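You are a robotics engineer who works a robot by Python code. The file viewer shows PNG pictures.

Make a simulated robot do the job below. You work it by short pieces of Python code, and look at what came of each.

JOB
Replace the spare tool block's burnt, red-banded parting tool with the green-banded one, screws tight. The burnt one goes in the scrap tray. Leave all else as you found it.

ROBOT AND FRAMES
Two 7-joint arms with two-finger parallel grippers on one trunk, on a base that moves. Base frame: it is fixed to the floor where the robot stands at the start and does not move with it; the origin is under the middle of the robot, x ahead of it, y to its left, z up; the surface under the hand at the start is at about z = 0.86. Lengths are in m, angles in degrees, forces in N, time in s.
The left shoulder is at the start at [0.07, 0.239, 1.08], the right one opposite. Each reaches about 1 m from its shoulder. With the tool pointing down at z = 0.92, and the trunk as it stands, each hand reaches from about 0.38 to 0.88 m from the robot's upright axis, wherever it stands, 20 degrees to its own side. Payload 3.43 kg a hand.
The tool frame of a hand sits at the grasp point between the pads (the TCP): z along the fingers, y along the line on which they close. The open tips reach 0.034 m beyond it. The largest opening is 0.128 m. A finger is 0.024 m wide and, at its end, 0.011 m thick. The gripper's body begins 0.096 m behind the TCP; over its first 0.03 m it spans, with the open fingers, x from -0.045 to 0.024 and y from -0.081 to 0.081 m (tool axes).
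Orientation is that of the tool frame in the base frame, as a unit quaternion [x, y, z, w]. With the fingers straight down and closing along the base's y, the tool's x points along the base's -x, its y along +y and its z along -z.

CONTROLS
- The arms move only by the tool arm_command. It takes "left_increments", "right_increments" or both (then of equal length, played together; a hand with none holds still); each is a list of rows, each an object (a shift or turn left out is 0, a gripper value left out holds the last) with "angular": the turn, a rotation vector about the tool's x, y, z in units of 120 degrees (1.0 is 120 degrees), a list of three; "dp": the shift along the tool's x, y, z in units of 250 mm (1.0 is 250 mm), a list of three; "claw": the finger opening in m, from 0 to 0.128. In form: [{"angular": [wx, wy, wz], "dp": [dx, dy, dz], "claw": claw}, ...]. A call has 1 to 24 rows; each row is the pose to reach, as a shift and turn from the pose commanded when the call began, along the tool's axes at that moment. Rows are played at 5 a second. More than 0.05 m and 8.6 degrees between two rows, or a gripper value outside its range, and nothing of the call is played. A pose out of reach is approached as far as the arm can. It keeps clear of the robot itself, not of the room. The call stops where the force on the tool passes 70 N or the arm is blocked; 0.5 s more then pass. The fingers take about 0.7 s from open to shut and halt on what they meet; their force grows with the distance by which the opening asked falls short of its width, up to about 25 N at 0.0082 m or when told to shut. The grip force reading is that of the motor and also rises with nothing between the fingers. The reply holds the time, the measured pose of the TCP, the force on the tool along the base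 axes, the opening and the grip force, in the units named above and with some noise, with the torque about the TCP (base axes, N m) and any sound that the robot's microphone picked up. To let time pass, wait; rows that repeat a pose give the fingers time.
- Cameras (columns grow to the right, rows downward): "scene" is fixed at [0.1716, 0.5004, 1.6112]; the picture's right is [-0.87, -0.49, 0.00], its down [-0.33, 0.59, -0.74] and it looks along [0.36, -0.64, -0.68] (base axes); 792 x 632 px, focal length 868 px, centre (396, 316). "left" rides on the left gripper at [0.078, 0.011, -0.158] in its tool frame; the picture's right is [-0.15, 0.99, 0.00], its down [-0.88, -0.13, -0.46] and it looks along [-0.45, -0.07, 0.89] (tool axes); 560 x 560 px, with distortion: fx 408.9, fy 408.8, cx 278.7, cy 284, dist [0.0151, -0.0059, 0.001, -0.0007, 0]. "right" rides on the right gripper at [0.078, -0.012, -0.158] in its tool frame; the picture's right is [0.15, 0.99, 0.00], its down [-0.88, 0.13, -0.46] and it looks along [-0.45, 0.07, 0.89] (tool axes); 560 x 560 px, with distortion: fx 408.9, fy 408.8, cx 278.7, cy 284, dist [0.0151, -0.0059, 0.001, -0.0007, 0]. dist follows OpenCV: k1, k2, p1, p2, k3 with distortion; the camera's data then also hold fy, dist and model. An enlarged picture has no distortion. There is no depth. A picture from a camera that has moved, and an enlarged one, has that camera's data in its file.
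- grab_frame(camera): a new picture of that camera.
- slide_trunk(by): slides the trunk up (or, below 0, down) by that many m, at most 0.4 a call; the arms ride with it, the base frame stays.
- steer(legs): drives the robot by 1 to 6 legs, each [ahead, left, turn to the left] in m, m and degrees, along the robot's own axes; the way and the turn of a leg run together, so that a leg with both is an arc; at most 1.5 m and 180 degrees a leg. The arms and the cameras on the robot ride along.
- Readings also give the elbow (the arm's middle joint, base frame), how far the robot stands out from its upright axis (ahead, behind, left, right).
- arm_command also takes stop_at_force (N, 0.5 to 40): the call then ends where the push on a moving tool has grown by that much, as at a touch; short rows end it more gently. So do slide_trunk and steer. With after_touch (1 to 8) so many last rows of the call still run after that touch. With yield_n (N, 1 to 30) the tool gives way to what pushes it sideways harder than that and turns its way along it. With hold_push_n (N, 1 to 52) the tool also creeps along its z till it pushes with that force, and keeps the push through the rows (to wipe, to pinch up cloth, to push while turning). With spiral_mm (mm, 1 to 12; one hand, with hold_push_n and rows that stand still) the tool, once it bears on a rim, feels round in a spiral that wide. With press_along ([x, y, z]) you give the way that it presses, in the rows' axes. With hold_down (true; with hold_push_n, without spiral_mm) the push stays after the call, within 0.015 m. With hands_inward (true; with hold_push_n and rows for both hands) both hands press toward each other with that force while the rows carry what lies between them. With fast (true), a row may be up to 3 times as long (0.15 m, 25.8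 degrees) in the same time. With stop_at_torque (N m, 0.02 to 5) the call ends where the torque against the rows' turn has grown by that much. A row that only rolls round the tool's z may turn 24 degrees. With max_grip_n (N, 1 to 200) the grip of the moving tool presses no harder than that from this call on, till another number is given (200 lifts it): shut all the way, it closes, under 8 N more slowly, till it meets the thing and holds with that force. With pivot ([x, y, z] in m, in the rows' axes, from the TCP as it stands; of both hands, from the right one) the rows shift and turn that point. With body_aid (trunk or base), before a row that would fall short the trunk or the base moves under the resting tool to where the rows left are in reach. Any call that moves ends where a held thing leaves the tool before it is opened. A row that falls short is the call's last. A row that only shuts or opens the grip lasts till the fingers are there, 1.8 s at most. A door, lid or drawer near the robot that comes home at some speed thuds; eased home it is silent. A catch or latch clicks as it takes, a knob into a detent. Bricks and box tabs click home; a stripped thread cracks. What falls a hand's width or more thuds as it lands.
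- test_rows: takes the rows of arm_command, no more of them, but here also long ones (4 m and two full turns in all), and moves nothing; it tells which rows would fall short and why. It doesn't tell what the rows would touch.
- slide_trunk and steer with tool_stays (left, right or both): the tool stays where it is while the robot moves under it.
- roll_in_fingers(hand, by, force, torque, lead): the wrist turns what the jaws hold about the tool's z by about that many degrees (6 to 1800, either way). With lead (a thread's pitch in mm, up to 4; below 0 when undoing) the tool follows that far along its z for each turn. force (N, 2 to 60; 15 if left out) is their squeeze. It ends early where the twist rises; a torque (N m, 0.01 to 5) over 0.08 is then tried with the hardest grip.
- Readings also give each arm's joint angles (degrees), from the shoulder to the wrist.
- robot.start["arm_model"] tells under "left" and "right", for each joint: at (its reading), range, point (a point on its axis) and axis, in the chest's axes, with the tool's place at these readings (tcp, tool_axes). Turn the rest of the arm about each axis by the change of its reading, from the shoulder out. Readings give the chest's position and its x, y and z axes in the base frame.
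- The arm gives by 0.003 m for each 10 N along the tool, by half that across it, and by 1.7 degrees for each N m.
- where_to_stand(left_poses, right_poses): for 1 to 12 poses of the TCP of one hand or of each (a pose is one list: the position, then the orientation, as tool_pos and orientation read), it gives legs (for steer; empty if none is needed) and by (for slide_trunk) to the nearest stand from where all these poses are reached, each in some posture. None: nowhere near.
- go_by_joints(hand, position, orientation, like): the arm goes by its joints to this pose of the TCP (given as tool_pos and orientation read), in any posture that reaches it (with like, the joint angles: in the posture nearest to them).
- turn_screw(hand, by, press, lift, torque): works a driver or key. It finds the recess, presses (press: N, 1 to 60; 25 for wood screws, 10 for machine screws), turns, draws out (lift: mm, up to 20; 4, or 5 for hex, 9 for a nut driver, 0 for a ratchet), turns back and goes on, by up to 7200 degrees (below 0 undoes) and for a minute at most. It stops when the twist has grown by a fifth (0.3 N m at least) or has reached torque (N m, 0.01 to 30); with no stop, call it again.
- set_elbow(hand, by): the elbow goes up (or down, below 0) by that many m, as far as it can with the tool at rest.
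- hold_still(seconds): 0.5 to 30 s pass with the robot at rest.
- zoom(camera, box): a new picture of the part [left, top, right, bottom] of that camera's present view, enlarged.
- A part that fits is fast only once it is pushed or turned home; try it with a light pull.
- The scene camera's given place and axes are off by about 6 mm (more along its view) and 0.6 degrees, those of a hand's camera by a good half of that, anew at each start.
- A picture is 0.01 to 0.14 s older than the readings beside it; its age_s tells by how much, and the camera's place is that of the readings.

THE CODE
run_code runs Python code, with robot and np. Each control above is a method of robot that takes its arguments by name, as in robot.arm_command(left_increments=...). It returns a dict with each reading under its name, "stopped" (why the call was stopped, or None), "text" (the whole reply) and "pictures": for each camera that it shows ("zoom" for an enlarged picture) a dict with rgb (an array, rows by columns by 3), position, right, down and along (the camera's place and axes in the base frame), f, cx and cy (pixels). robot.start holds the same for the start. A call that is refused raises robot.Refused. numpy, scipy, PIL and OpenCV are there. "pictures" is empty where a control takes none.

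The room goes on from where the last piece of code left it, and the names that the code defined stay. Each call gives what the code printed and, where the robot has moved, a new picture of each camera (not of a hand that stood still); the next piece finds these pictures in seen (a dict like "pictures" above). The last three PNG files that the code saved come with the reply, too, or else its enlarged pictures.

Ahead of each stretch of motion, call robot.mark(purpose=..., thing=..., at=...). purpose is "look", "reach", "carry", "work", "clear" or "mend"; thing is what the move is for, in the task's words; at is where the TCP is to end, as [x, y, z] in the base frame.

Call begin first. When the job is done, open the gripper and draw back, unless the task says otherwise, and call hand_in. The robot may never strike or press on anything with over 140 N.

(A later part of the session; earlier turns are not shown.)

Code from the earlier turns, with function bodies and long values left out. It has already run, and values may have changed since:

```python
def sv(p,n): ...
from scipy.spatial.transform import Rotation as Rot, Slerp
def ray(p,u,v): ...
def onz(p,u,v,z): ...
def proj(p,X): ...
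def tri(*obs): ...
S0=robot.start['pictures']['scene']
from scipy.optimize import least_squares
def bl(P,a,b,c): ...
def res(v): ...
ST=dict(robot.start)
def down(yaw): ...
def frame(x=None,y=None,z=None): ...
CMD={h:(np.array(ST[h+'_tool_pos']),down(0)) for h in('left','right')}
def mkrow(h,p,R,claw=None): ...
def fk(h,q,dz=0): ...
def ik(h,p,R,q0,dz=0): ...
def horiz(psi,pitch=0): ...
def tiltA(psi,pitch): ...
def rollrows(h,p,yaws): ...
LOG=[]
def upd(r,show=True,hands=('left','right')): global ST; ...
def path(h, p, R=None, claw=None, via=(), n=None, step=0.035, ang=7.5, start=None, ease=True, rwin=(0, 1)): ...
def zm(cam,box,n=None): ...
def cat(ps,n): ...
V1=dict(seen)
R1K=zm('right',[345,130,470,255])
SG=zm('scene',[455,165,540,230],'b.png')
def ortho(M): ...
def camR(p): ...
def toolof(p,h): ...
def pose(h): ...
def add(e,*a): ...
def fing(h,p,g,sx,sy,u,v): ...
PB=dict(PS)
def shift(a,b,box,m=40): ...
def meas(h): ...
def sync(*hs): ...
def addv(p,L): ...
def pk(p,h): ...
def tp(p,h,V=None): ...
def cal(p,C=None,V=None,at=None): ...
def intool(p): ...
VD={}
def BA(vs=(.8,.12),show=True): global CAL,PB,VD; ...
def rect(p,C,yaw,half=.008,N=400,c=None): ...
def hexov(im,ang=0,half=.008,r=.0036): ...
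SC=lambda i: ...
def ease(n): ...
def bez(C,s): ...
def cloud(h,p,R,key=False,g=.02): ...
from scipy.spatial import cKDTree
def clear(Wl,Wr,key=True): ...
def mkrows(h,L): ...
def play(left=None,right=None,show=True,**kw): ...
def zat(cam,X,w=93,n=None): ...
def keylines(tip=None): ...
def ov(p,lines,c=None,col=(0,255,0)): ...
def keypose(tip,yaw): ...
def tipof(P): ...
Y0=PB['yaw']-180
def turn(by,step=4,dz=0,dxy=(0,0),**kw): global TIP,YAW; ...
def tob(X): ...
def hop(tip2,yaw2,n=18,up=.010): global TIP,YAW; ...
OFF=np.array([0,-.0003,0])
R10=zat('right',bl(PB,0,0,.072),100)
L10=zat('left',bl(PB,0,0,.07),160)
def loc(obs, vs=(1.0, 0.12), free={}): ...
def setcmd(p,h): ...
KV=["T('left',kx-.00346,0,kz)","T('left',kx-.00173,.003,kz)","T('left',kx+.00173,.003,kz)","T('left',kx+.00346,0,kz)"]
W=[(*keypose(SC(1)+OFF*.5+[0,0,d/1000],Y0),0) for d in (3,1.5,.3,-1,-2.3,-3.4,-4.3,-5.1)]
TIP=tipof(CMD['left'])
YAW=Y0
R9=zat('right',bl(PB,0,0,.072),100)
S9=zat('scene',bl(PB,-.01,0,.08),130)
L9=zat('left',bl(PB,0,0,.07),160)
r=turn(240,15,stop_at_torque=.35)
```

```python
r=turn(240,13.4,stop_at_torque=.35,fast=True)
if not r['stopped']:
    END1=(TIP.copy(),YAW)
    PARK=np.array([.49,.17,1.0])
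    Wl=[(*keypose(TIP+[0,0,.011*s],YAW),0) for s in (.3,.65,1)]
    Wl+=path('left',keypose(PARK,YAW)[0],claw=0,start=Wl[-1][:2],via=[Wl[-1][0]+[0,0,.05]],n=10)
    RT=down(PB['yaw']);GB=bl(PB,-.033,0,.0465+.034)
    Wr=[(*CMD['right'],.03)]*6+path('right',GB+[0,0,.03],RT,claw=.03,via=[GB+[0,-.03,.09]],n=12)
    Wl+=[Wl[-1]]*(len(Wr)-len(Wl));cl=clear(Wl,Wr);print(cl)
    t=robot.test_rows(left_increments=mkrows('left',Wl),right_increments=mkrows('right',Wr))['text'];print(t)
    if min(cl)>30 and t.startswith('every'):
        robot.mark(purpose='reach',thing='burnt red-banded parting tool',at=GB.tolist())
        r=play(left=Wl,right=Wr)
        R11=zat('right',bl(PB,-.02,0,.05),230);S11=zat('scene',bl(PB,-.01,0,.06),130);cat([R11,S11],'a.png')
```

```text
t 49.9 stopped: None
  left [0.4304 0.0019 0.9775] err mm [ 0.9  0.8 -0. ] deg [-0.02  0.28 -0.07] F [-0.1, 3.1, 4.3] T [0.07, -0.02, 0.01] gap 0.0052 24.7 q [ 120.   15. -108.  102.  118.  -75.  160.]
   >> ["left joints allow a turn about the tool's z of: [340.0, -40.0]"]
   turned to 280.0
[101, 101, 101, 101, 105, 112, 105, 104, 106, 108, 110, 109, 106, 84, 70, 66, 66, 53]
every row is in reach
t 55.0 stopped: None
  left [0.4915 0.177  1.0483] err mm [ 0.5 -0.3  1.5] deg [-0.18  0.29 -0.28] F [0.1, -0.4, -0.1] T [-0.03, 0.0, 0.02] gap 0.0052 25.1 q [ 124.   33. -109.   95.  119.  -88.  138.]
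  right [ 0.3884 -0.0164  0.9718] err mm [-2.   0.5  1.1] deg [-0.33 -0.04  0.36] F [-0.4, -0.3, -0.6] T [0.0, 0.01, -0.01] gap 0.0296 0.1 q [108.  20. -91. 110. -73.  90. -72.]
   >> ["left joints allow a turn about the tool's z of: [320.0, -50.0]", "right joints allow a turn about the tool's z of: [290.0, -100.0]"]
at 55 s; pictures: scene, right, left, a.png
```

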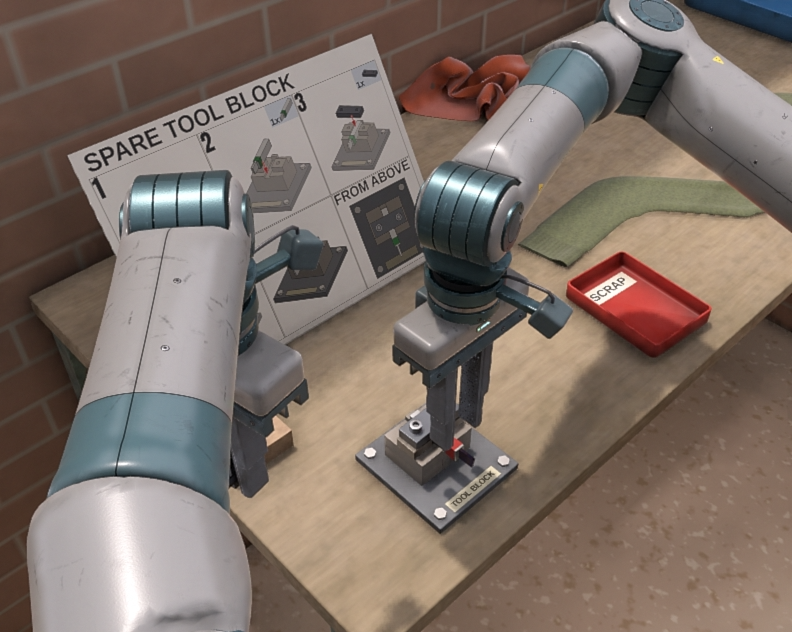

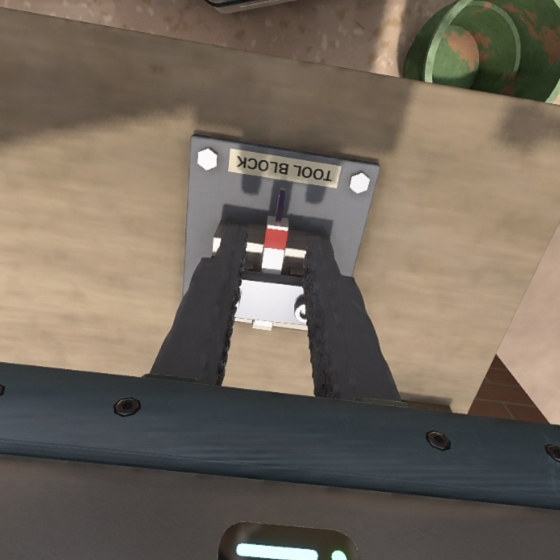

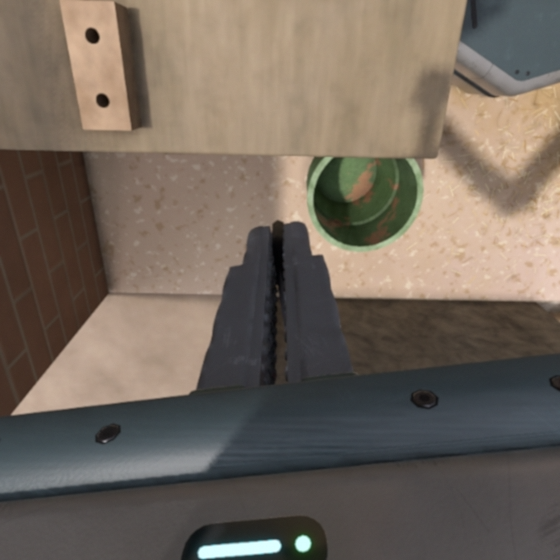

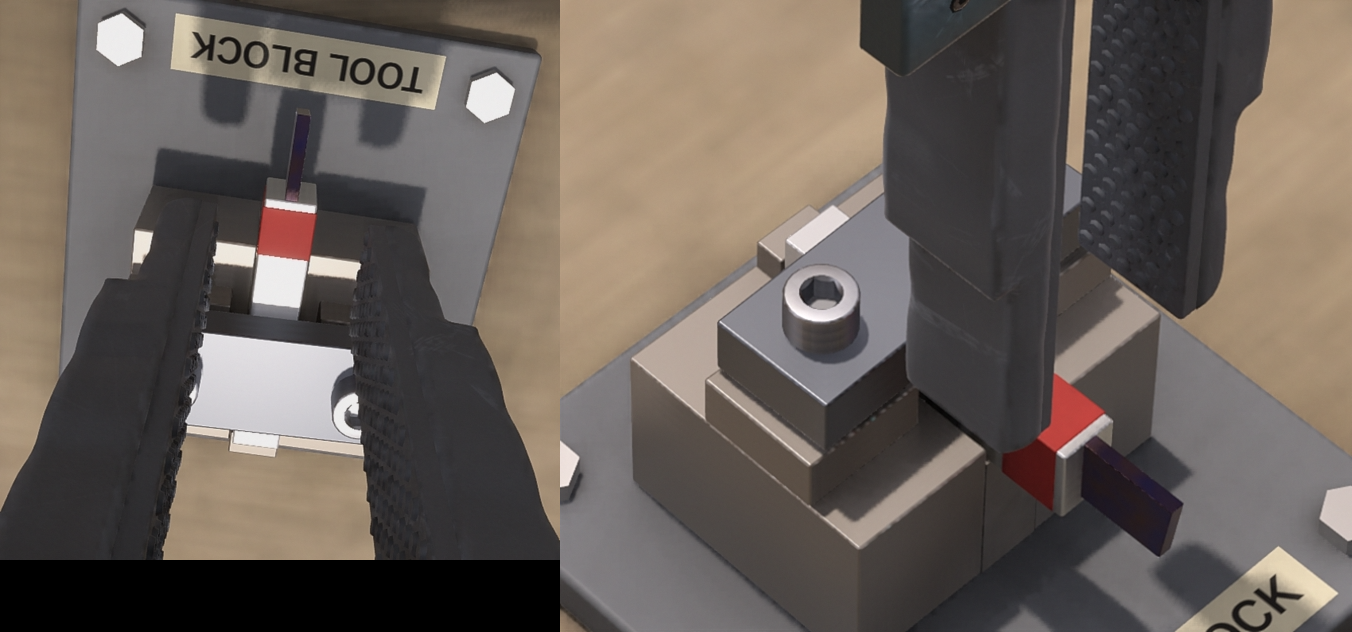

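```python
loc([(R11,120,39,'B(qf,-qw,qz)'),(R11,490,97,'B(qf,qw,qz)'),(R11,259,253,'B(b0,-tw,t1)'),(R11,309,260,'B(b0,tw,t1)'),(R11,134,230,'B(bf,-bw,bz)'),(S11,622,319,"T('right',fw,-(.0148+fe),.034)")])
setcmd(R11,'right')
r=play(right=path('right',GB,RT,claw=.024,n=4)+[(GB,RT,.024),(GB,RT,0)])
EA=bl(PB,1,0,0)-bl(PB,0,0,0);EB=bl(PB,0,1,0)-bl(PB,0,0,0)
R12=zat('right',bl(PB,-.04,0,.04),230)
if np.linalg.norm(ST['right_wrist_force'])<6:
    robot.mark(purpose='work',thing='burnt red-banded parting tool',at=(GB-EA*.046).tolist())
    r=play(right=[(GB-EA*d,RT,0) for d in (.001,.003,.006,.009,.012)],stop_at_force=7)
S12=zat('scene',bl(PB,-.01,0,.06),130);cat([R12,S12],'a.png')
```

```text
loc [('right', array([ 0.2 ,  0.  , -0.06, -0.02, -0.05, -0.08]))] {} res [ 0.04  0.21 -0.22  0.05  0.05 -0.09  0.03 -0.05  0.31 -0.23 -0.09  0.27]
  true - commanded [-1.78  0.49  1.08] [-0.33 -0.1   0.44]
t 56.8 stopped: None
  right [ 0.3912 -0.0181  0.94  ] err mm [ 0.8 -1.2 -0.7] deg [ 0.18 -0.06 -0.15] F [-0.7, 0.5, -1.0] T [-0.03, -0.02, 0.0] gap 0.0114 24.9 q [106.  20. -93. 112. -76.  87. -71.]
   >> ["right joints allow a turn about the tool's z of: [280.0, -100.0]"]
t 58.4 stopped: None
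  right [ 0.3786 -0.015   0.9401] err mm [-0.4 -1.8 -0.6] deg [ 0.26 -0.03 -0.05] F [1.7, -0.1, -0.2] T [0.03, 0.0, 0.02] gap 0.0114 24.9 q [106.  20. -93. 113. -76.  86. -69.]
   >> ["right joints allow a turn about the tool's z of: [280.0, -100.0]"]
at 58 s; pictures: scene, right, a.png
```

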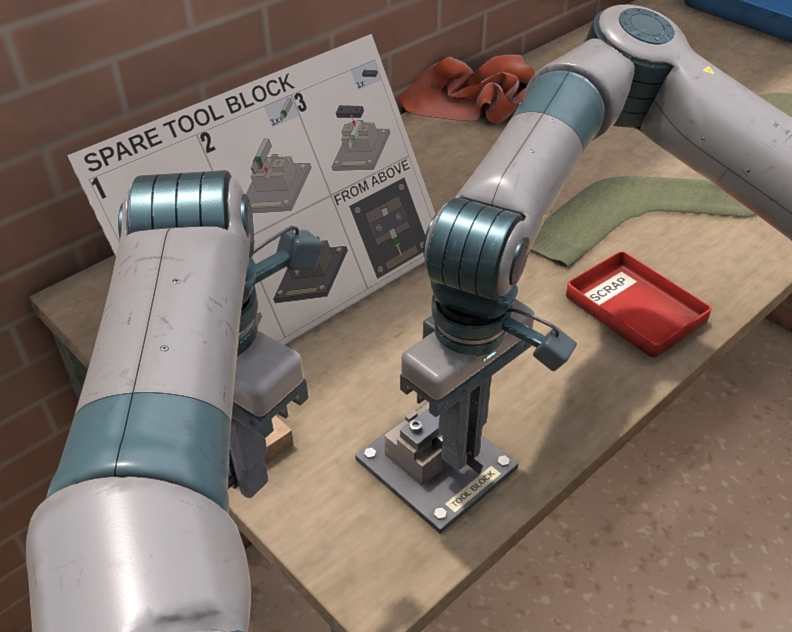

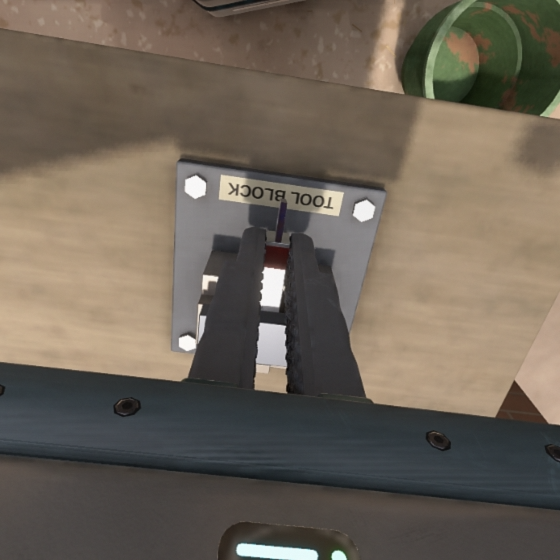

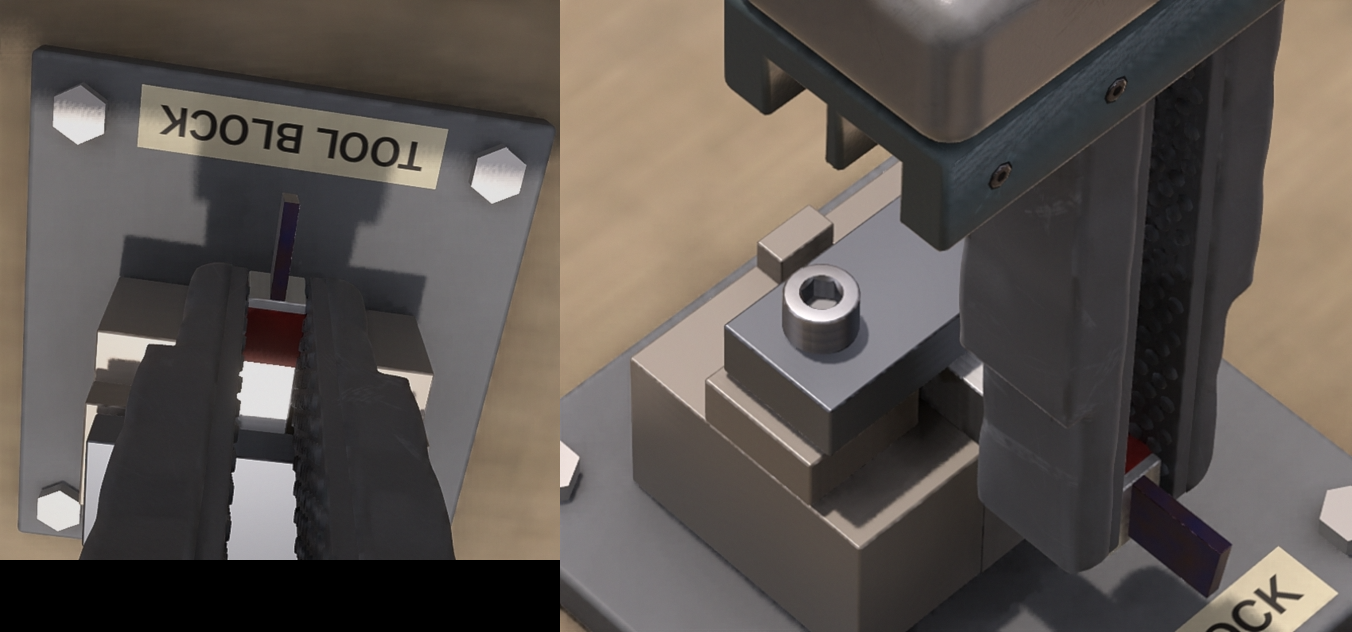

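```python
VR=V1['right'];VR['cam']='right';VR['poses']=R1K['poses']
tc=[tri((cal(S0),*a),(cal(VR),*b)) for a,b in [((567,286),(158,214)),((656,349),(238,45)),((621,253),(28,149))]];print(tc)
TC=(tc[1][0]+tc[2][0])/2;print(TC)
r=play(right=[(GB-EA*d,RT,0) for d in (.016,.021,.026,.031,.036,.041,.045)],stop_at_force=7)
if not r['stopped']:
    p=CMD['right'][0];pt=np.array([TC[0],TC[1],PB['z']+.003+.0067+.034])-EA*.006;RTr=down(-21)
    robot.mark(purpose='carry',thing='burnt red-banded parting tool',at=pt.tolist())
    W=path('right',pt+[0,0,.009],RTr,claw=0,via=[p-EA*.012+[0,0,.05],p+[0,-.02,.07],pt+[0,0,.13],pt+[0,0,.07]],step=.04)
    t=robot.test_rows(right_increments=mkrows('right',W))['text'];print(len(W),t)
    if t.startswith('every'): r=play(right=W)
S13=zat('scene',bl(PB,0,0,.055),110,'a.png')
```

```text
[(array([ 0.3869, -0.345 ,  0.8815]), [0.65, 0.65]), (array([ 0.2539, -0.2903,  0.8788]), [0.03, 0.03]), (array([ 0.3486, -0.4468,  0.8796]), [0.16, 0.16])]
[ 0.3012 -0.3686  0.8792]
t 60.2 stopped: None
  right [ 0.3481 -0.004   0.9405] err mm [ 0.5 -0.8 -0.2] deg [ 0.11  0.02 -0.04] F [0.4, -0.6, 0.4] T [-0.03, 0.02, -0.03] gap 0.0114 24.8 q [106.  18. -92. 118. -75.  86. -64.]
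   >> ["right joints allow a turn about the tool's z of: [280.0, -110.0]"]
23 every row is in reach
t 66.0 stopped: None
  right [ 0.2968 -0.366   0.9126] err mm [ 1.3  0.7 -0.3] deg [ 0.17 -0.08 -0.13] F [0.0, 0.7, -1.7] T [-0.01, 0.03, -0.02] gap 0.0114 24.7 q [102.  75. -90. 135. -80.  96. -98.]
   >> ["right joints allow a turn about the tool's z of: [270.0, -70.0]"]
at 66 s; pictures: scene, right, a.png
```

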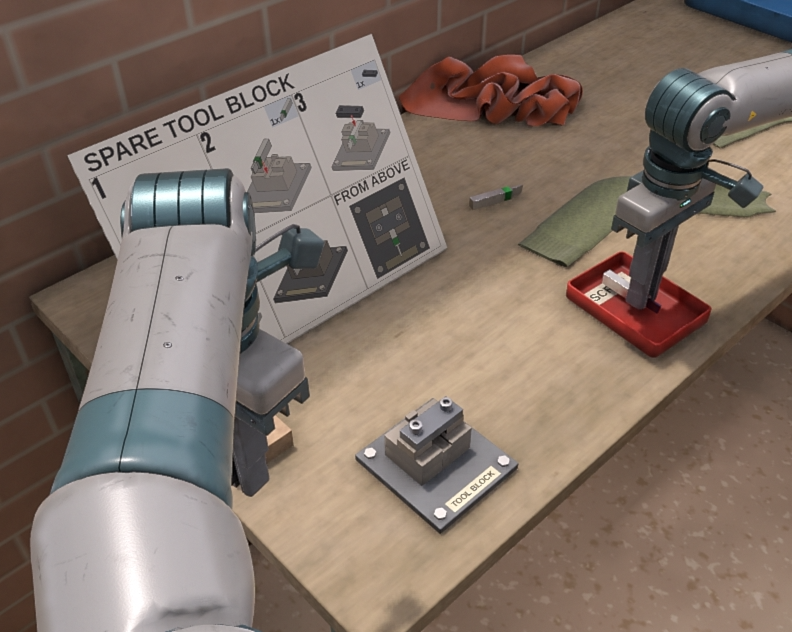

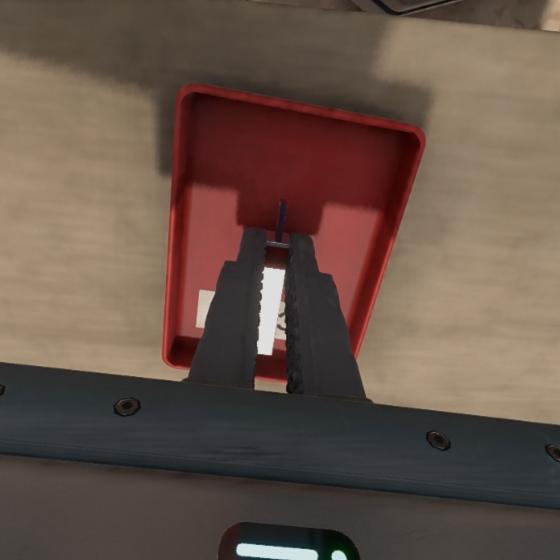

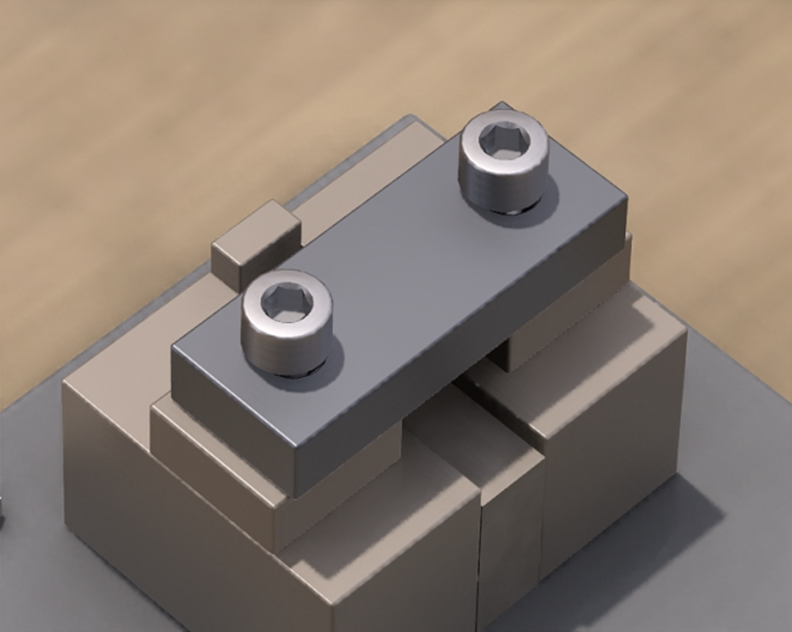

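```python
zt=PB['z']+.0152;c=cal(SG);g=[onz(c,u,v,zt) for u,v in [(137,315),(173,352),(503,211),(540,249)]]
GR,GF=(g[0]+g[1])/2,(g[2]+g[3])/2;GD=(GR-GF)/np.linalg.norm(GR-GF);GY=np.degrees(np.arctan2(GD[1],GD[0]))-180
print(GR,GF,np.linalg.norm(GR-GF),np.linalg.norm(g[0]-g[1]),GY,proj(c,g[1]-[0,0,.0152]))
r=play(right=[(pt+[0,0,d/1000],RTr,0) for d in (6,3.5,2,1,0,-1,-2,-3)],stop_at_force=3)
p=CMD['right'][0];R=CMD['right'][1];print(p-pt)
if ST['right_wrist_force'][2]>0:
    GG=GF+GD*.0085;GG[2]=PB['z']+.0060+.034
    robot.mark(purpose='clear',thing='burnt red-banded parting tool',at=(p+[0,0,.03]).tolist())
    r=play(right=[(p,R,.03)])
    robot.mark(purpose='reach',thing='green-banded parting tool',at=GG.tolist())
    W=path('right',GG+[0,0,.035],down(GY),claw=.036,via=[p+[0,0,.09],p+[0,0,.11],GG+[-.02,-.02,.11]],rwin=(.14,.95),ang=8.3)
    t=robot.test_rows(right_increments=mkrows('right',W))['text'];print(len(W),t)
    c0=cal(S0);A_=onz(c0,190,400,.86);B_=onz(c0,446,250,.86);n_=(A_-B_)/np.linalg.norm(A_-B_);o,d=ray(c0,372,35);T_=o+d*((B_-o)@n_)/(d@n_)
    SHEET=cKDTree([B_+(A_-B_)*s+(T_-B_)*u for s in np.linspace(0,1,60) for u in np.linspace(0,1,50)])
    cl=[round(SHEET.query(cloud('right',w[0],w[1]))[0].min()*1000) for w in W];print(cl)
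    if t.startswith('every') and min(cl)>20: r=play(right=W);R14=zat('right',GF+GD*.025,200,'a.png')
```

```text
[ 0.5816 -0.469   0.8754] [ 0.5424 -0.523   0.8754] 0.06667390719747492 0.011263915867918734 -125.94746365360459 [167.5607 431.2752]
t 68.0 stopped: stopped in row 7 (right hand): the force on the tool changed by as much as was asked; the commanded pose now lies on the row's line, as far along as the tool got
  right [ 0.2971 -0.3668  0.9049] err mm [ 1.5 -0.   4. ] deg [ 0.2  -0.17 -0.24] F [0.7, -0.6, 0.7] T [0.0, 0.03, -0.02] gap 0.0114 25.2 q [101.  75. -90. 135. -81.  95. -98.]
   >> ["right joints allow a turn about the tool's z of: [270.0, -70.0]", "stopped in row 7 (right hand): the force on the tool changed by as much as was asked; the commanded pose now lies on the row's line, as far along as the tool got"]
[0.0015 0.     0.0005]
t 68.7 stopped: None
  right [ 0.2967 -0.3682  0.9046] err mm [-0.4 -1.5  0.1] deg [0.   0.17 0.11] F [-0.9, 0.0, -0.1] T [0.0, -0.02, -0.01] gap 0.0303 0.1 q [100.  75. -90. 136. -81.  95. -98.]
   >> ["right joints allow a turn about the tool's z of: [270.0, -70.0]"]
22 every row is in reach
[252, 253, 254, 254, 252, 249, 244, 236, 227, 215, 203, 187, 170, 157, 144, 139, 134, 110, 92, 78, 70, 63]
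t 73.6 stopped: None
  right [ 0.5474 -0.5175  0.934 ] err mm [-0.1 -1.4 -1.2] deg [0.08 0.38 0.05] F [-0.5, -0.4, 0.1] T [0.01, 0.0, 0.02] gap 0.0364 0.0 q [101.  57. -94.  74. -86.  97. -37.]
   >> ["right joints allow a turn about the tool's z of: [210.0, -130.0]"]
at 74 s; pictures: scene, right, a.png
```

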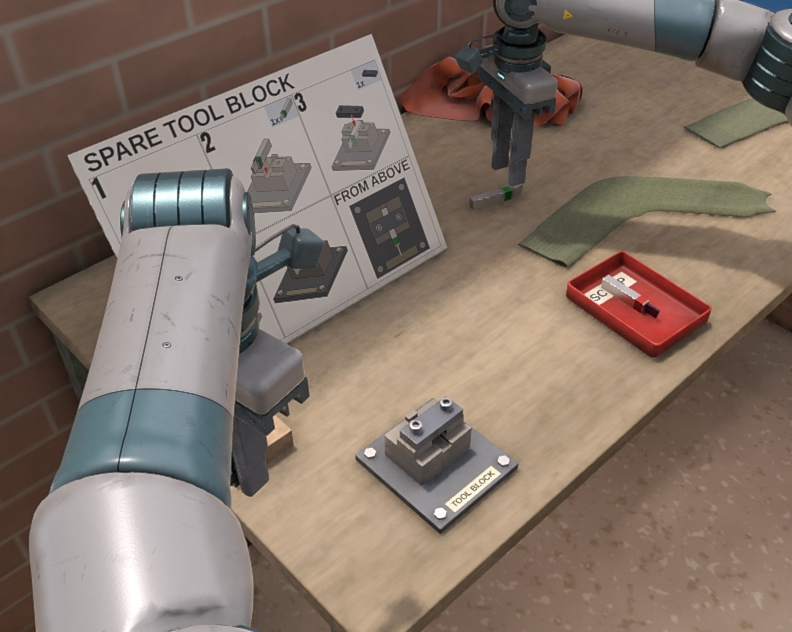

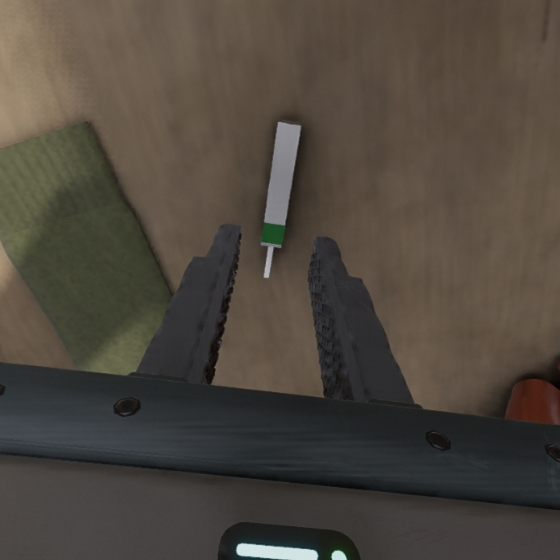

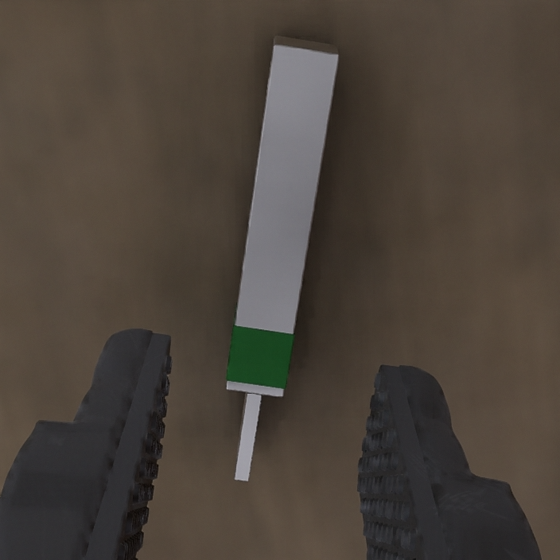

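```python
m=meas('right');pe_=(m[0]*2+CMD['right'][0])/3;CMD['right']=(pe_,m[1])
c=cal(R14,at=(pe_,m[1].as_matrix()));g=[onz(c,u,v,zt) for u,v in [(273,44),(338,54),(226,389),(283,396)]]
GR,GF=(g[0]+g[1])/2,(g[2]+g[3])/2;GD=(GR-GF)/np.linalg.norm(GR-GF);GY=np.degrees(np.arctan2(GD[1],GD[0]))-180
print(GR,GF,np.linalg.norm(GR-GF),np.linalg.norm(g[0]-g[1]),GY)
GG=GF+GD*.0085;GG[2]=PB['z']+.0063+.034;RG=down(GY)
r=play(right=path('right',GG,RG,claw=.026,n=4)+[(GG,RG,.026),(GG,RG,0)])
R15=zm('right',[185,100,385,300]);S15=zat('scene',GF+GD*.02,100);cat([R15,S15],'a.png')
```

```text
[ 0.5811 -0.4667  0.8754] [ 0.5418 -0.5206  0.8754] 0.06669771541841123 0.011773061128667219 -126.0775820209526
t 75.4 stopped: None
  right [ 0.5452 -0.5132  0.8997] err mm [-1.6  0.6 -0.8] deg [ 0.04 -0.31  0.23] F [0.4, 0.2, 1.0] T [0.05, -0.01, 0.0] gap 0.0112 24.9 q [ 98.  58. -94.  76. -87.  94. -36.]
   >> ["right joints allow a turn about the tool's z of: [210.0, -130.0]"]
at 75 s; pictures: scene, right, a.png
```

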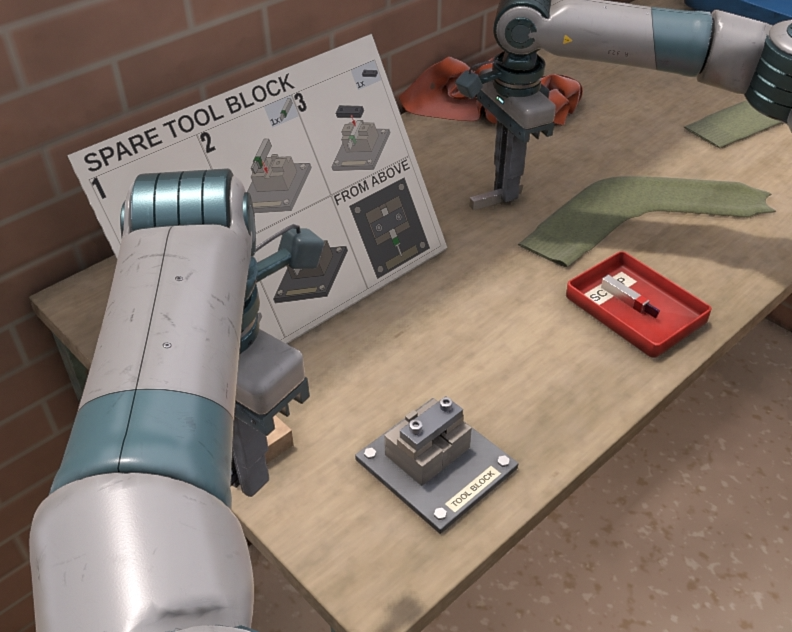

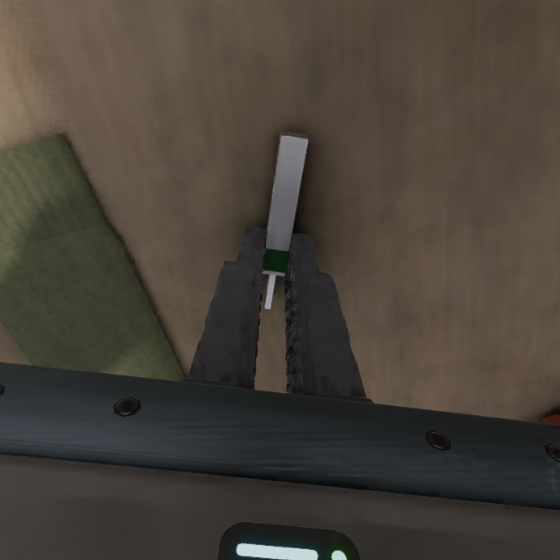

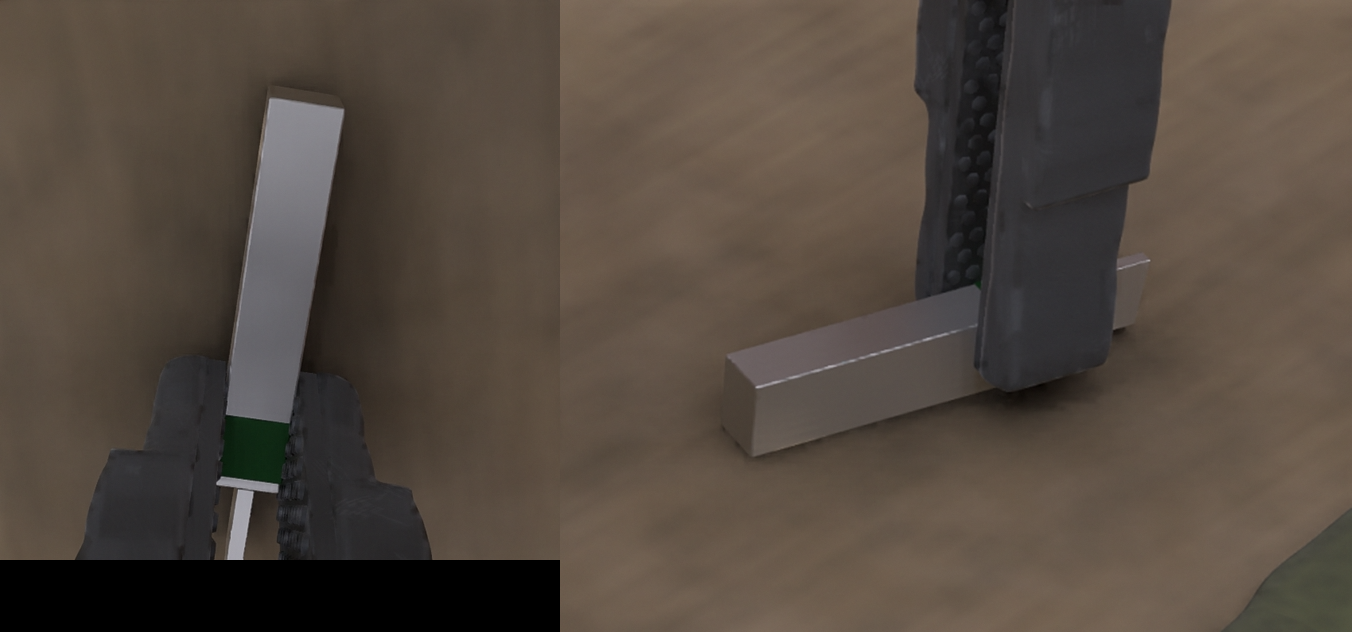

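```python
TH=.0152
fr=loc([(R15,269,97,"T('right',gx,gy-.0059,gz)"),(R15,344,109,"T('right',gx,gy+.0059,gz)"),(R15,217,486,"T('right',gx-.0664,gy2-.0059,gz)"),(R15,278,492,"T('right',gx-.0664,gy2+.0059,gz)"),
 (S15,166,356,"T('right',gx,gy+.0059,gz)"),(S15,197,387,"T('right',gx,gy-.0059,gz)"),(S15,192,457,"T('right',gx,gy-.0059,gz+.0152)"),(S15,415,364,"T('right',fw,-.0056-fe,.034)")],vs=(2,.12),free=dict(gx=(58,2),gy=(0,1),gy2=(0,1),gz=(25.1,1)))
GE=np.array([fr['gx'],fr['gy'],fr['gz']+TH])
def toolpose(a,b,z,th,dyaw=0):
    R=Rot.from_rotvec(EB*np.radians(th))*down(PB['yaw']-180+dyaw);return bl(PB,a/1000,b/1000,z/1000)-R.apply(GE),R
pe,Re=toolpose(-27,0,51,25);print(pe,tob(pe),Re.apply([1,0,0]))
W=path('right',pe,Re,claw=0,via=[GG+[0,0,.10],GG+[-.12,0,.14],np.array([.34,-.25,1.03]),pe-EA*.02+[0,0,.06]],rwin=(.15,.9),step=.042)
cl=[round(SHEET.query(cloud('right',w[0],w[1]))[0].min()*1000) for w in W];cl2=clear([CMD['left']]*len(W),W);print(len(W),cl,cl2)
t=robot.test_rows(right_increments=mkrows('right',W))['text'];print(t)
print([tob(w[0]+w[1].apply(GE)).round().tolist() for w in W[-7:]])
print(robot.test_rows(right_increments=mkrows('right',W[::2]+[toolpose(-22,0,39.8,25),toolpose(-5,0,39.8,0),toolpose(25,0,39.8,0)]))['text'])
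if t.startswith('every') and min(cl+cl2)>25:
    robot.mark(purpose='carry',thing='green-banded parting tool',at=toolpose(24.7,0,39.8,0)[0].tolist())
    r=play(right=W)
    R16=zat('right',bl(PB,-.01,0,.04),280);R16b=zat('right',bl(PB,-.025,0,.06),150);S16=zat('scene',bl(PB,-.02,0,.055),110);cat([R16,R16b,S16],'a.png')
```

```text
loc [('right', array([ 0.22,  0.14,  3.48,  0.04, -0.11, -0.01]))] {'gx': np.float64(58.1), 'gy': np.float64(0.23), 'gy2': np.float64(0.2), 'gz': np.float64(25.64)} res [-0.04  0.13  0.03  0.05 -0.31 -0.49  0.37 -0.05  0.1  -0.24  0.09  0.24  0.1  -0.23 -0.28  0.24]
[ 0.3625 -0.0077  0.9728] [-62.39   0.23 112.57] [ 0.8634 -0.2756 -0.4226]
29 [55, 60, 65, 72, 80, 90, 94, 100, 107, 115, 125, 137, 151, 165, 179, 192, 204, 214, 223, 229, 233, 236, 237, 236, 235, 233, 231, 227, 222] [480, 477, 475, 472, 467, 462, 457, 450, 440, 428, 411, 391, 368, 337, 302, 265, 228, 192, 160, 133, 109, 89, 75, 66, 62, 62, 58, 54, 53]
Traceback (most recent call last):
  File "code39", line 11, in <module>
    t=robot.test_rows(right_increments=mkrows('right',W))['text'];print(t)
      ~~~~~~~~~~~~~~~^^^^^^^^^^^^^^^^^^^^^^^^^^^^^^^^^^^^
Refused: the rows must be a list of 1 to 24 entries
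at 75 s; pictures: none, as the robot has not moved
```

```python
W=path('right',pe,Re,claw=0,via=[GG+[0,0,.10],GG+[-.12,0,.14],np.array([.34,-.25,1.03]),pe-EA*.02+[0,0,.06]],rwin=(.12,.95),n=24,ease=False)
W0=[CMD['right']]+W;print(max(np.linalg.norm(a[0]-b[0]) for a,b in zip(W0,W)),max(np.degrees((a[1].inv()*b[1]).magnitude()) for a,b in zip(W0,W)))
cl=[round(SHEET.query(cloud('right',w[0],w[1]))[0].min()*1000) for w in W];cl2=clear([CMD['left']]*len(W),W);print(min(cl),min(cl2))
t=robot.test_rows(right_increments=mkrows('right',W))['text'];print(t)
print([tob(w[0]+w[1].apply(GE)).round().tolist() for w in W[-7:]])
t2=robot.test_rows(right_increments=mkrows('right',W[::2]+[toolpose(-22,0,39.8,25),toolpose(-5,0,39.8,0),toolpose(25,0,39.8,0)]))['text'];print(t2)
if t.startswith('every') and t2.startswith('every') and min(cl+cl2)>25:
    robot.mark(purpose='carry',thing='green-banded parting tool',at=toolpose(24.7,0,39.8,0)[0].tolist())
    r=play(right=W)
    R16=zat('right',bl(PB,-.01,0,.04),280);R16b=zat('right',bl(PB,-.025,0,.06),150);S16=zat('scene',bl(PB,-.02,0,.055),110);cat([R16,R16b,S16],'a.png')
```

```text
0.03785221759929255 3.780536496326279
59 53
every row is in reach
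[[6.0, -95.0, 100.0], [-6.0, -69.0, 95.0], [-16.0, -46.0, 89.0], [-23.0, -27.0, 81.0], [-28.0, -13.0, 73.0], [-30.0, -4.0, 62.0], [-27.0, -0.0, 51.0]]
every row is in reach
t 76.8 stopped: stopped in row 5 (right hand): the held thing left the tool; the commanded pose is now the measured one
  right [ 0.5192 -0.5027  0.969 ] err mm [ 156.8 -495.    -3.8] deg [  7.54 -24.2   66.02] F [-0.4, 0.6, -0.5] T [0.02, 0.01, 0.0] gap 0.0003 18.0 q [106.  59. -94.  80. -84. 102. -28.]
   >> ["right joints allow a turn about the tool's z of: [200.0, -140.0]", 'stopped in row 5 (right hand): the held thing left the tool; the commanded pose is now the measured one']
at 77 s; pictures: scene, right, a.png
```

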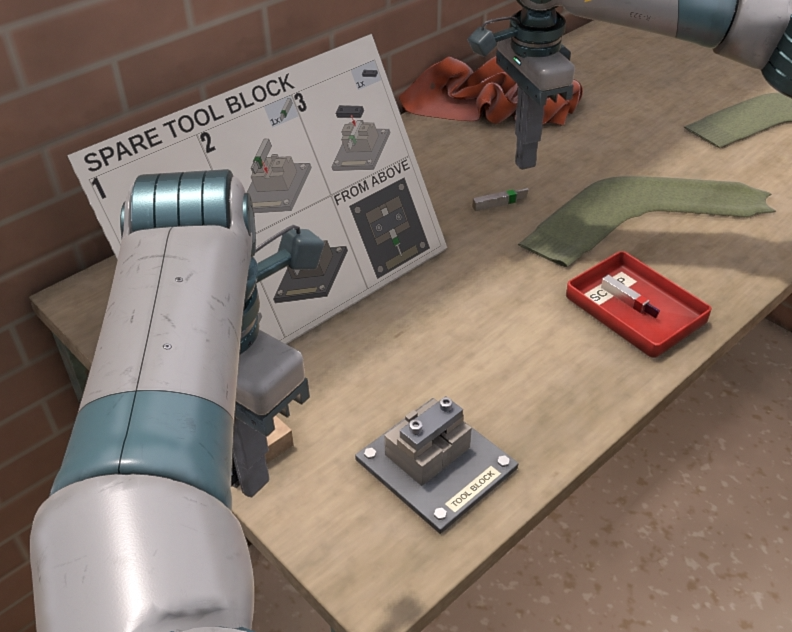

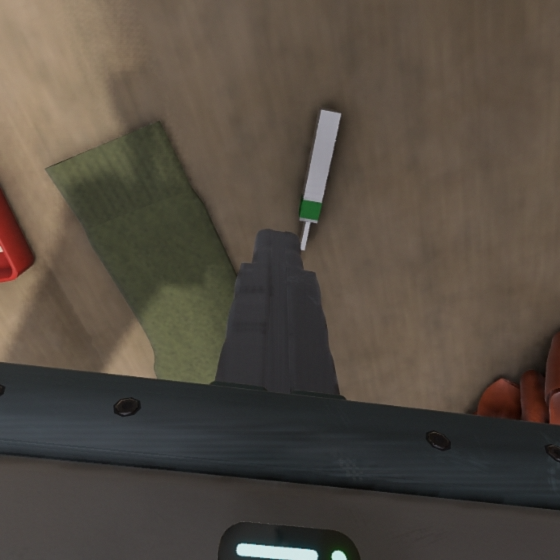

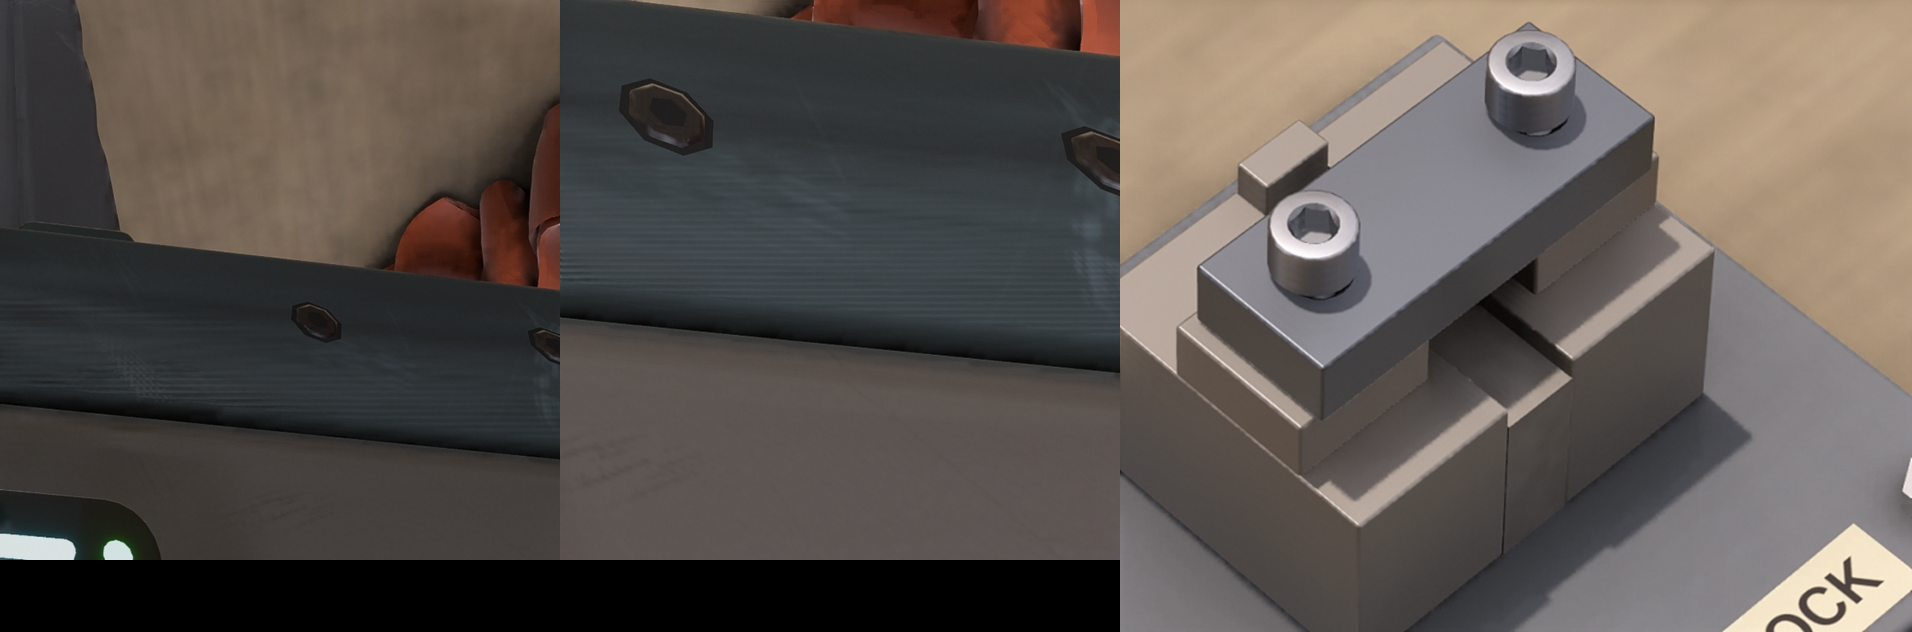

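```python
R17=zm('right',[230,90,410,270]);S17=zm('scene',[455,165,540,230]);cat([R17,S17],'a.png');print(LOG[-1]['text'])
```

```text
time_s: 76.8
left_tool_pos: [0.493, 0.1762, 1.0474]
left_orientation: [-0.656, 0.755, -0.004, -0.008]
left_wrist_force: [0.4, -0.7, -0.1]
left_wrist_torque: [0.0, -0.02, 0.03]
left_finger_gap: 0.0052
left_gripper_force: 24.9
left_joint angles: [123.9, 32.8, -109.4, 94.5, 118.6, -87.7, 138.4]
left_elbow: [0.2782, 0.4469, 1.2833]
right_tool_pos: [0.5179, -0.5016, 0.9672]
right_orientation: [0.908, 0.419, -0.012, -0.002]
right_wrist_force: [-0.4, 0.6, -0.5]
right_wrist_torque: [0.02, 0.01, 0.0]
right_finger_gap: 0.0003
right_gripper_force: 18.0
right_joint angles: [105.5, 59.2, -94.1, 80.5, -83.7, 101.5, -28.0]
right_elbow: [0.1996, -0.5909, 1.1435]
right joints allow a turn about the tool's z of: [200.0, -140.0]
trunk travel left (down, up): [-0.56, 0.38]
robot x, y, heading: [-0.1093, 0.0008, -0.4]
stands out: [0.696, 0.299, 0.527, 0.662]
chest position: [-0.1055, -0.0008, 1.0791]
chest axes: [[1.0, 0.0, -0.0041], [0.0, 1.0, 0.0009], [0.0041, -0.0009, 1.0]]
stopped in row 5 (right hand): the held thing left the tool; the commanded pose is now the measured one
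at 77 s; pictures: a.png
```

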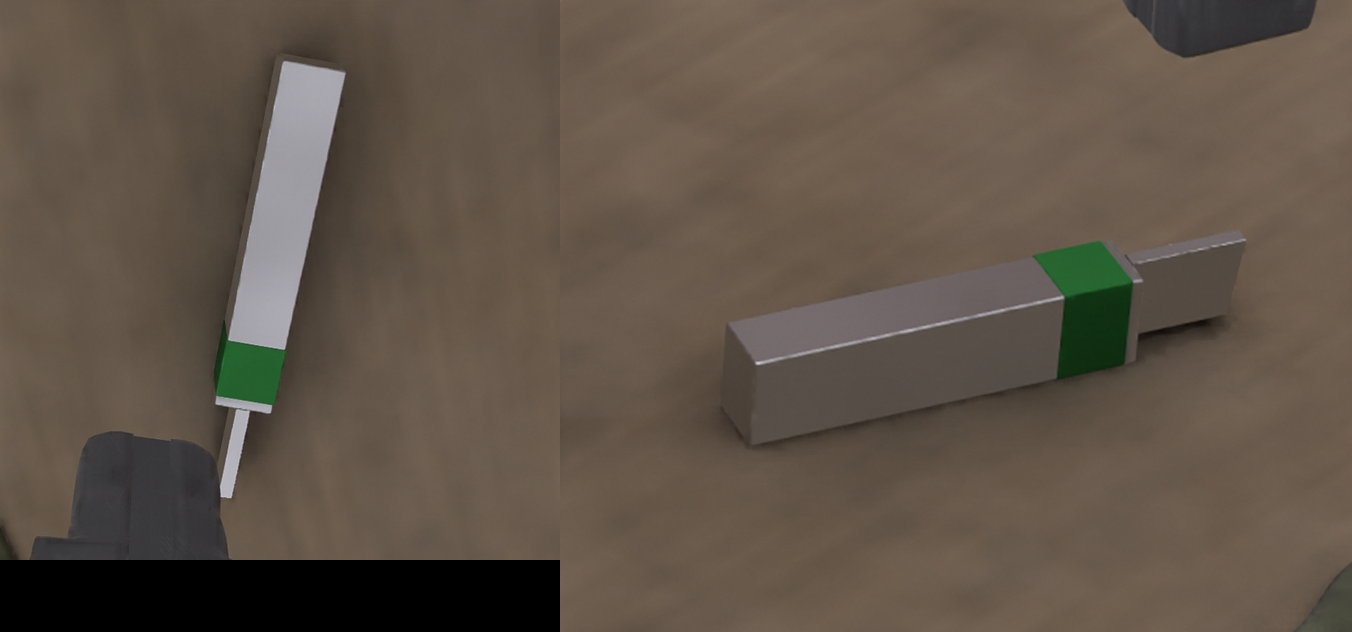

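```python
m=meas('right');CMD['right']=m
c=cal(R17,at=(m[0],m[1].as_matrix()));g=[onz(c,u,v,zt) for u,v in [(283,61),(346,72),(216,404),(271,413)]]
GR,GF=(g[0]+g[1])/2,(g[2]+g[3])/2;GD=(GR-GF)/np.linalg.norm(GR-GF);GY=np.degrees(np.arctan2(GD[1],GD[0]))-180
print(GR,GF,np.linalg.norm(GR-GF),np.linalg.norm(g[0]-g[1]),GY)
GG=GF+GD*.027;GG[2]=PB['z']+.0018+.034;RG=down(GY)
robot.mark(purpose='mend',thing='green-banded parting tool',at=GG.tolist())
r=play(right=path('right',GG,RG,claw=.034,n=9,via=[GG+[0,0,.06],GG+[0,0,.03]]))
print(ST['right_tool_pos'])
r=play(right=[(GG,RG,0),(GG,RG,0)])
R18=zm('right',[185,130,385,330]);S18=zm('scene',[455,150,555,230])
robot.mark(purpose='carry',thing='green-banded parting tool',at=bl(PB,-.038,0,.076).tolist())
r=play(right=[(GG+[0,0,d/1000],RG,0) for d in (2,6,12)])
R19=zm('right',[185,130,385,330]);S19=zm('scene',[455,150,555,230]);cat([R18,R19],'a.png');cat([S18,S19],'b.png')
```

```text
[ 0.5768 -0.4662  0.8754] [ 0.5326 -0.5158  0.8754] 0.06644408993586695 0.011760979914878317 -131.6585836027435
t 79.0 stopped: None
  right [ 0.5493 -0.4962  0.8969] err mm [-1.2 -0.6  0.9] deg [0.23 0.25 0.11] F [0.5, 0.7, -0.6] T [0.03, 0.01, 0.04] gap 0.034 0.0 q [ 98.  57. -94.  77. -86.  93. -28.]
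   >> ["right joints allow a turn about the tool's z of: [200.0, -140.0]"]
[0.5493, -0.4952, 0.8959]
t 79.8 stopped: None
  right [ 0.5501 -0.4962  0.8956] err mm [-0.5 -0.5 -0.4] deg [-0.01 -0.06  0.18] F [0.1, -0.8, -1.4] T [0.0, 0.0, 0.01] gap 0.0115 24.9 q [ 98.  57. -94.  78. -86.  93. -28.]
   >> ["right joints allow a turn about the tool's z of: [200.0, -140.0]"]
t 81.0 stopped: None
  right [ 0.5495 -0.4957  0.909 ] err mm [-1.  -0.1  1. ] deg [-0.07  0.04  0.2 ] F [-0.3, 0.4, -1.1] T [0.05, -0.01, -0.01] gap 0.0115 24.8 q [ 99.  57. -94.  77. -86.  94. -28.]
   >> ["right joints allow a turn about the tool's z of: [200.0, -140.0]"]
at 81 s; pictures: scene, right, a.png, b.png
```

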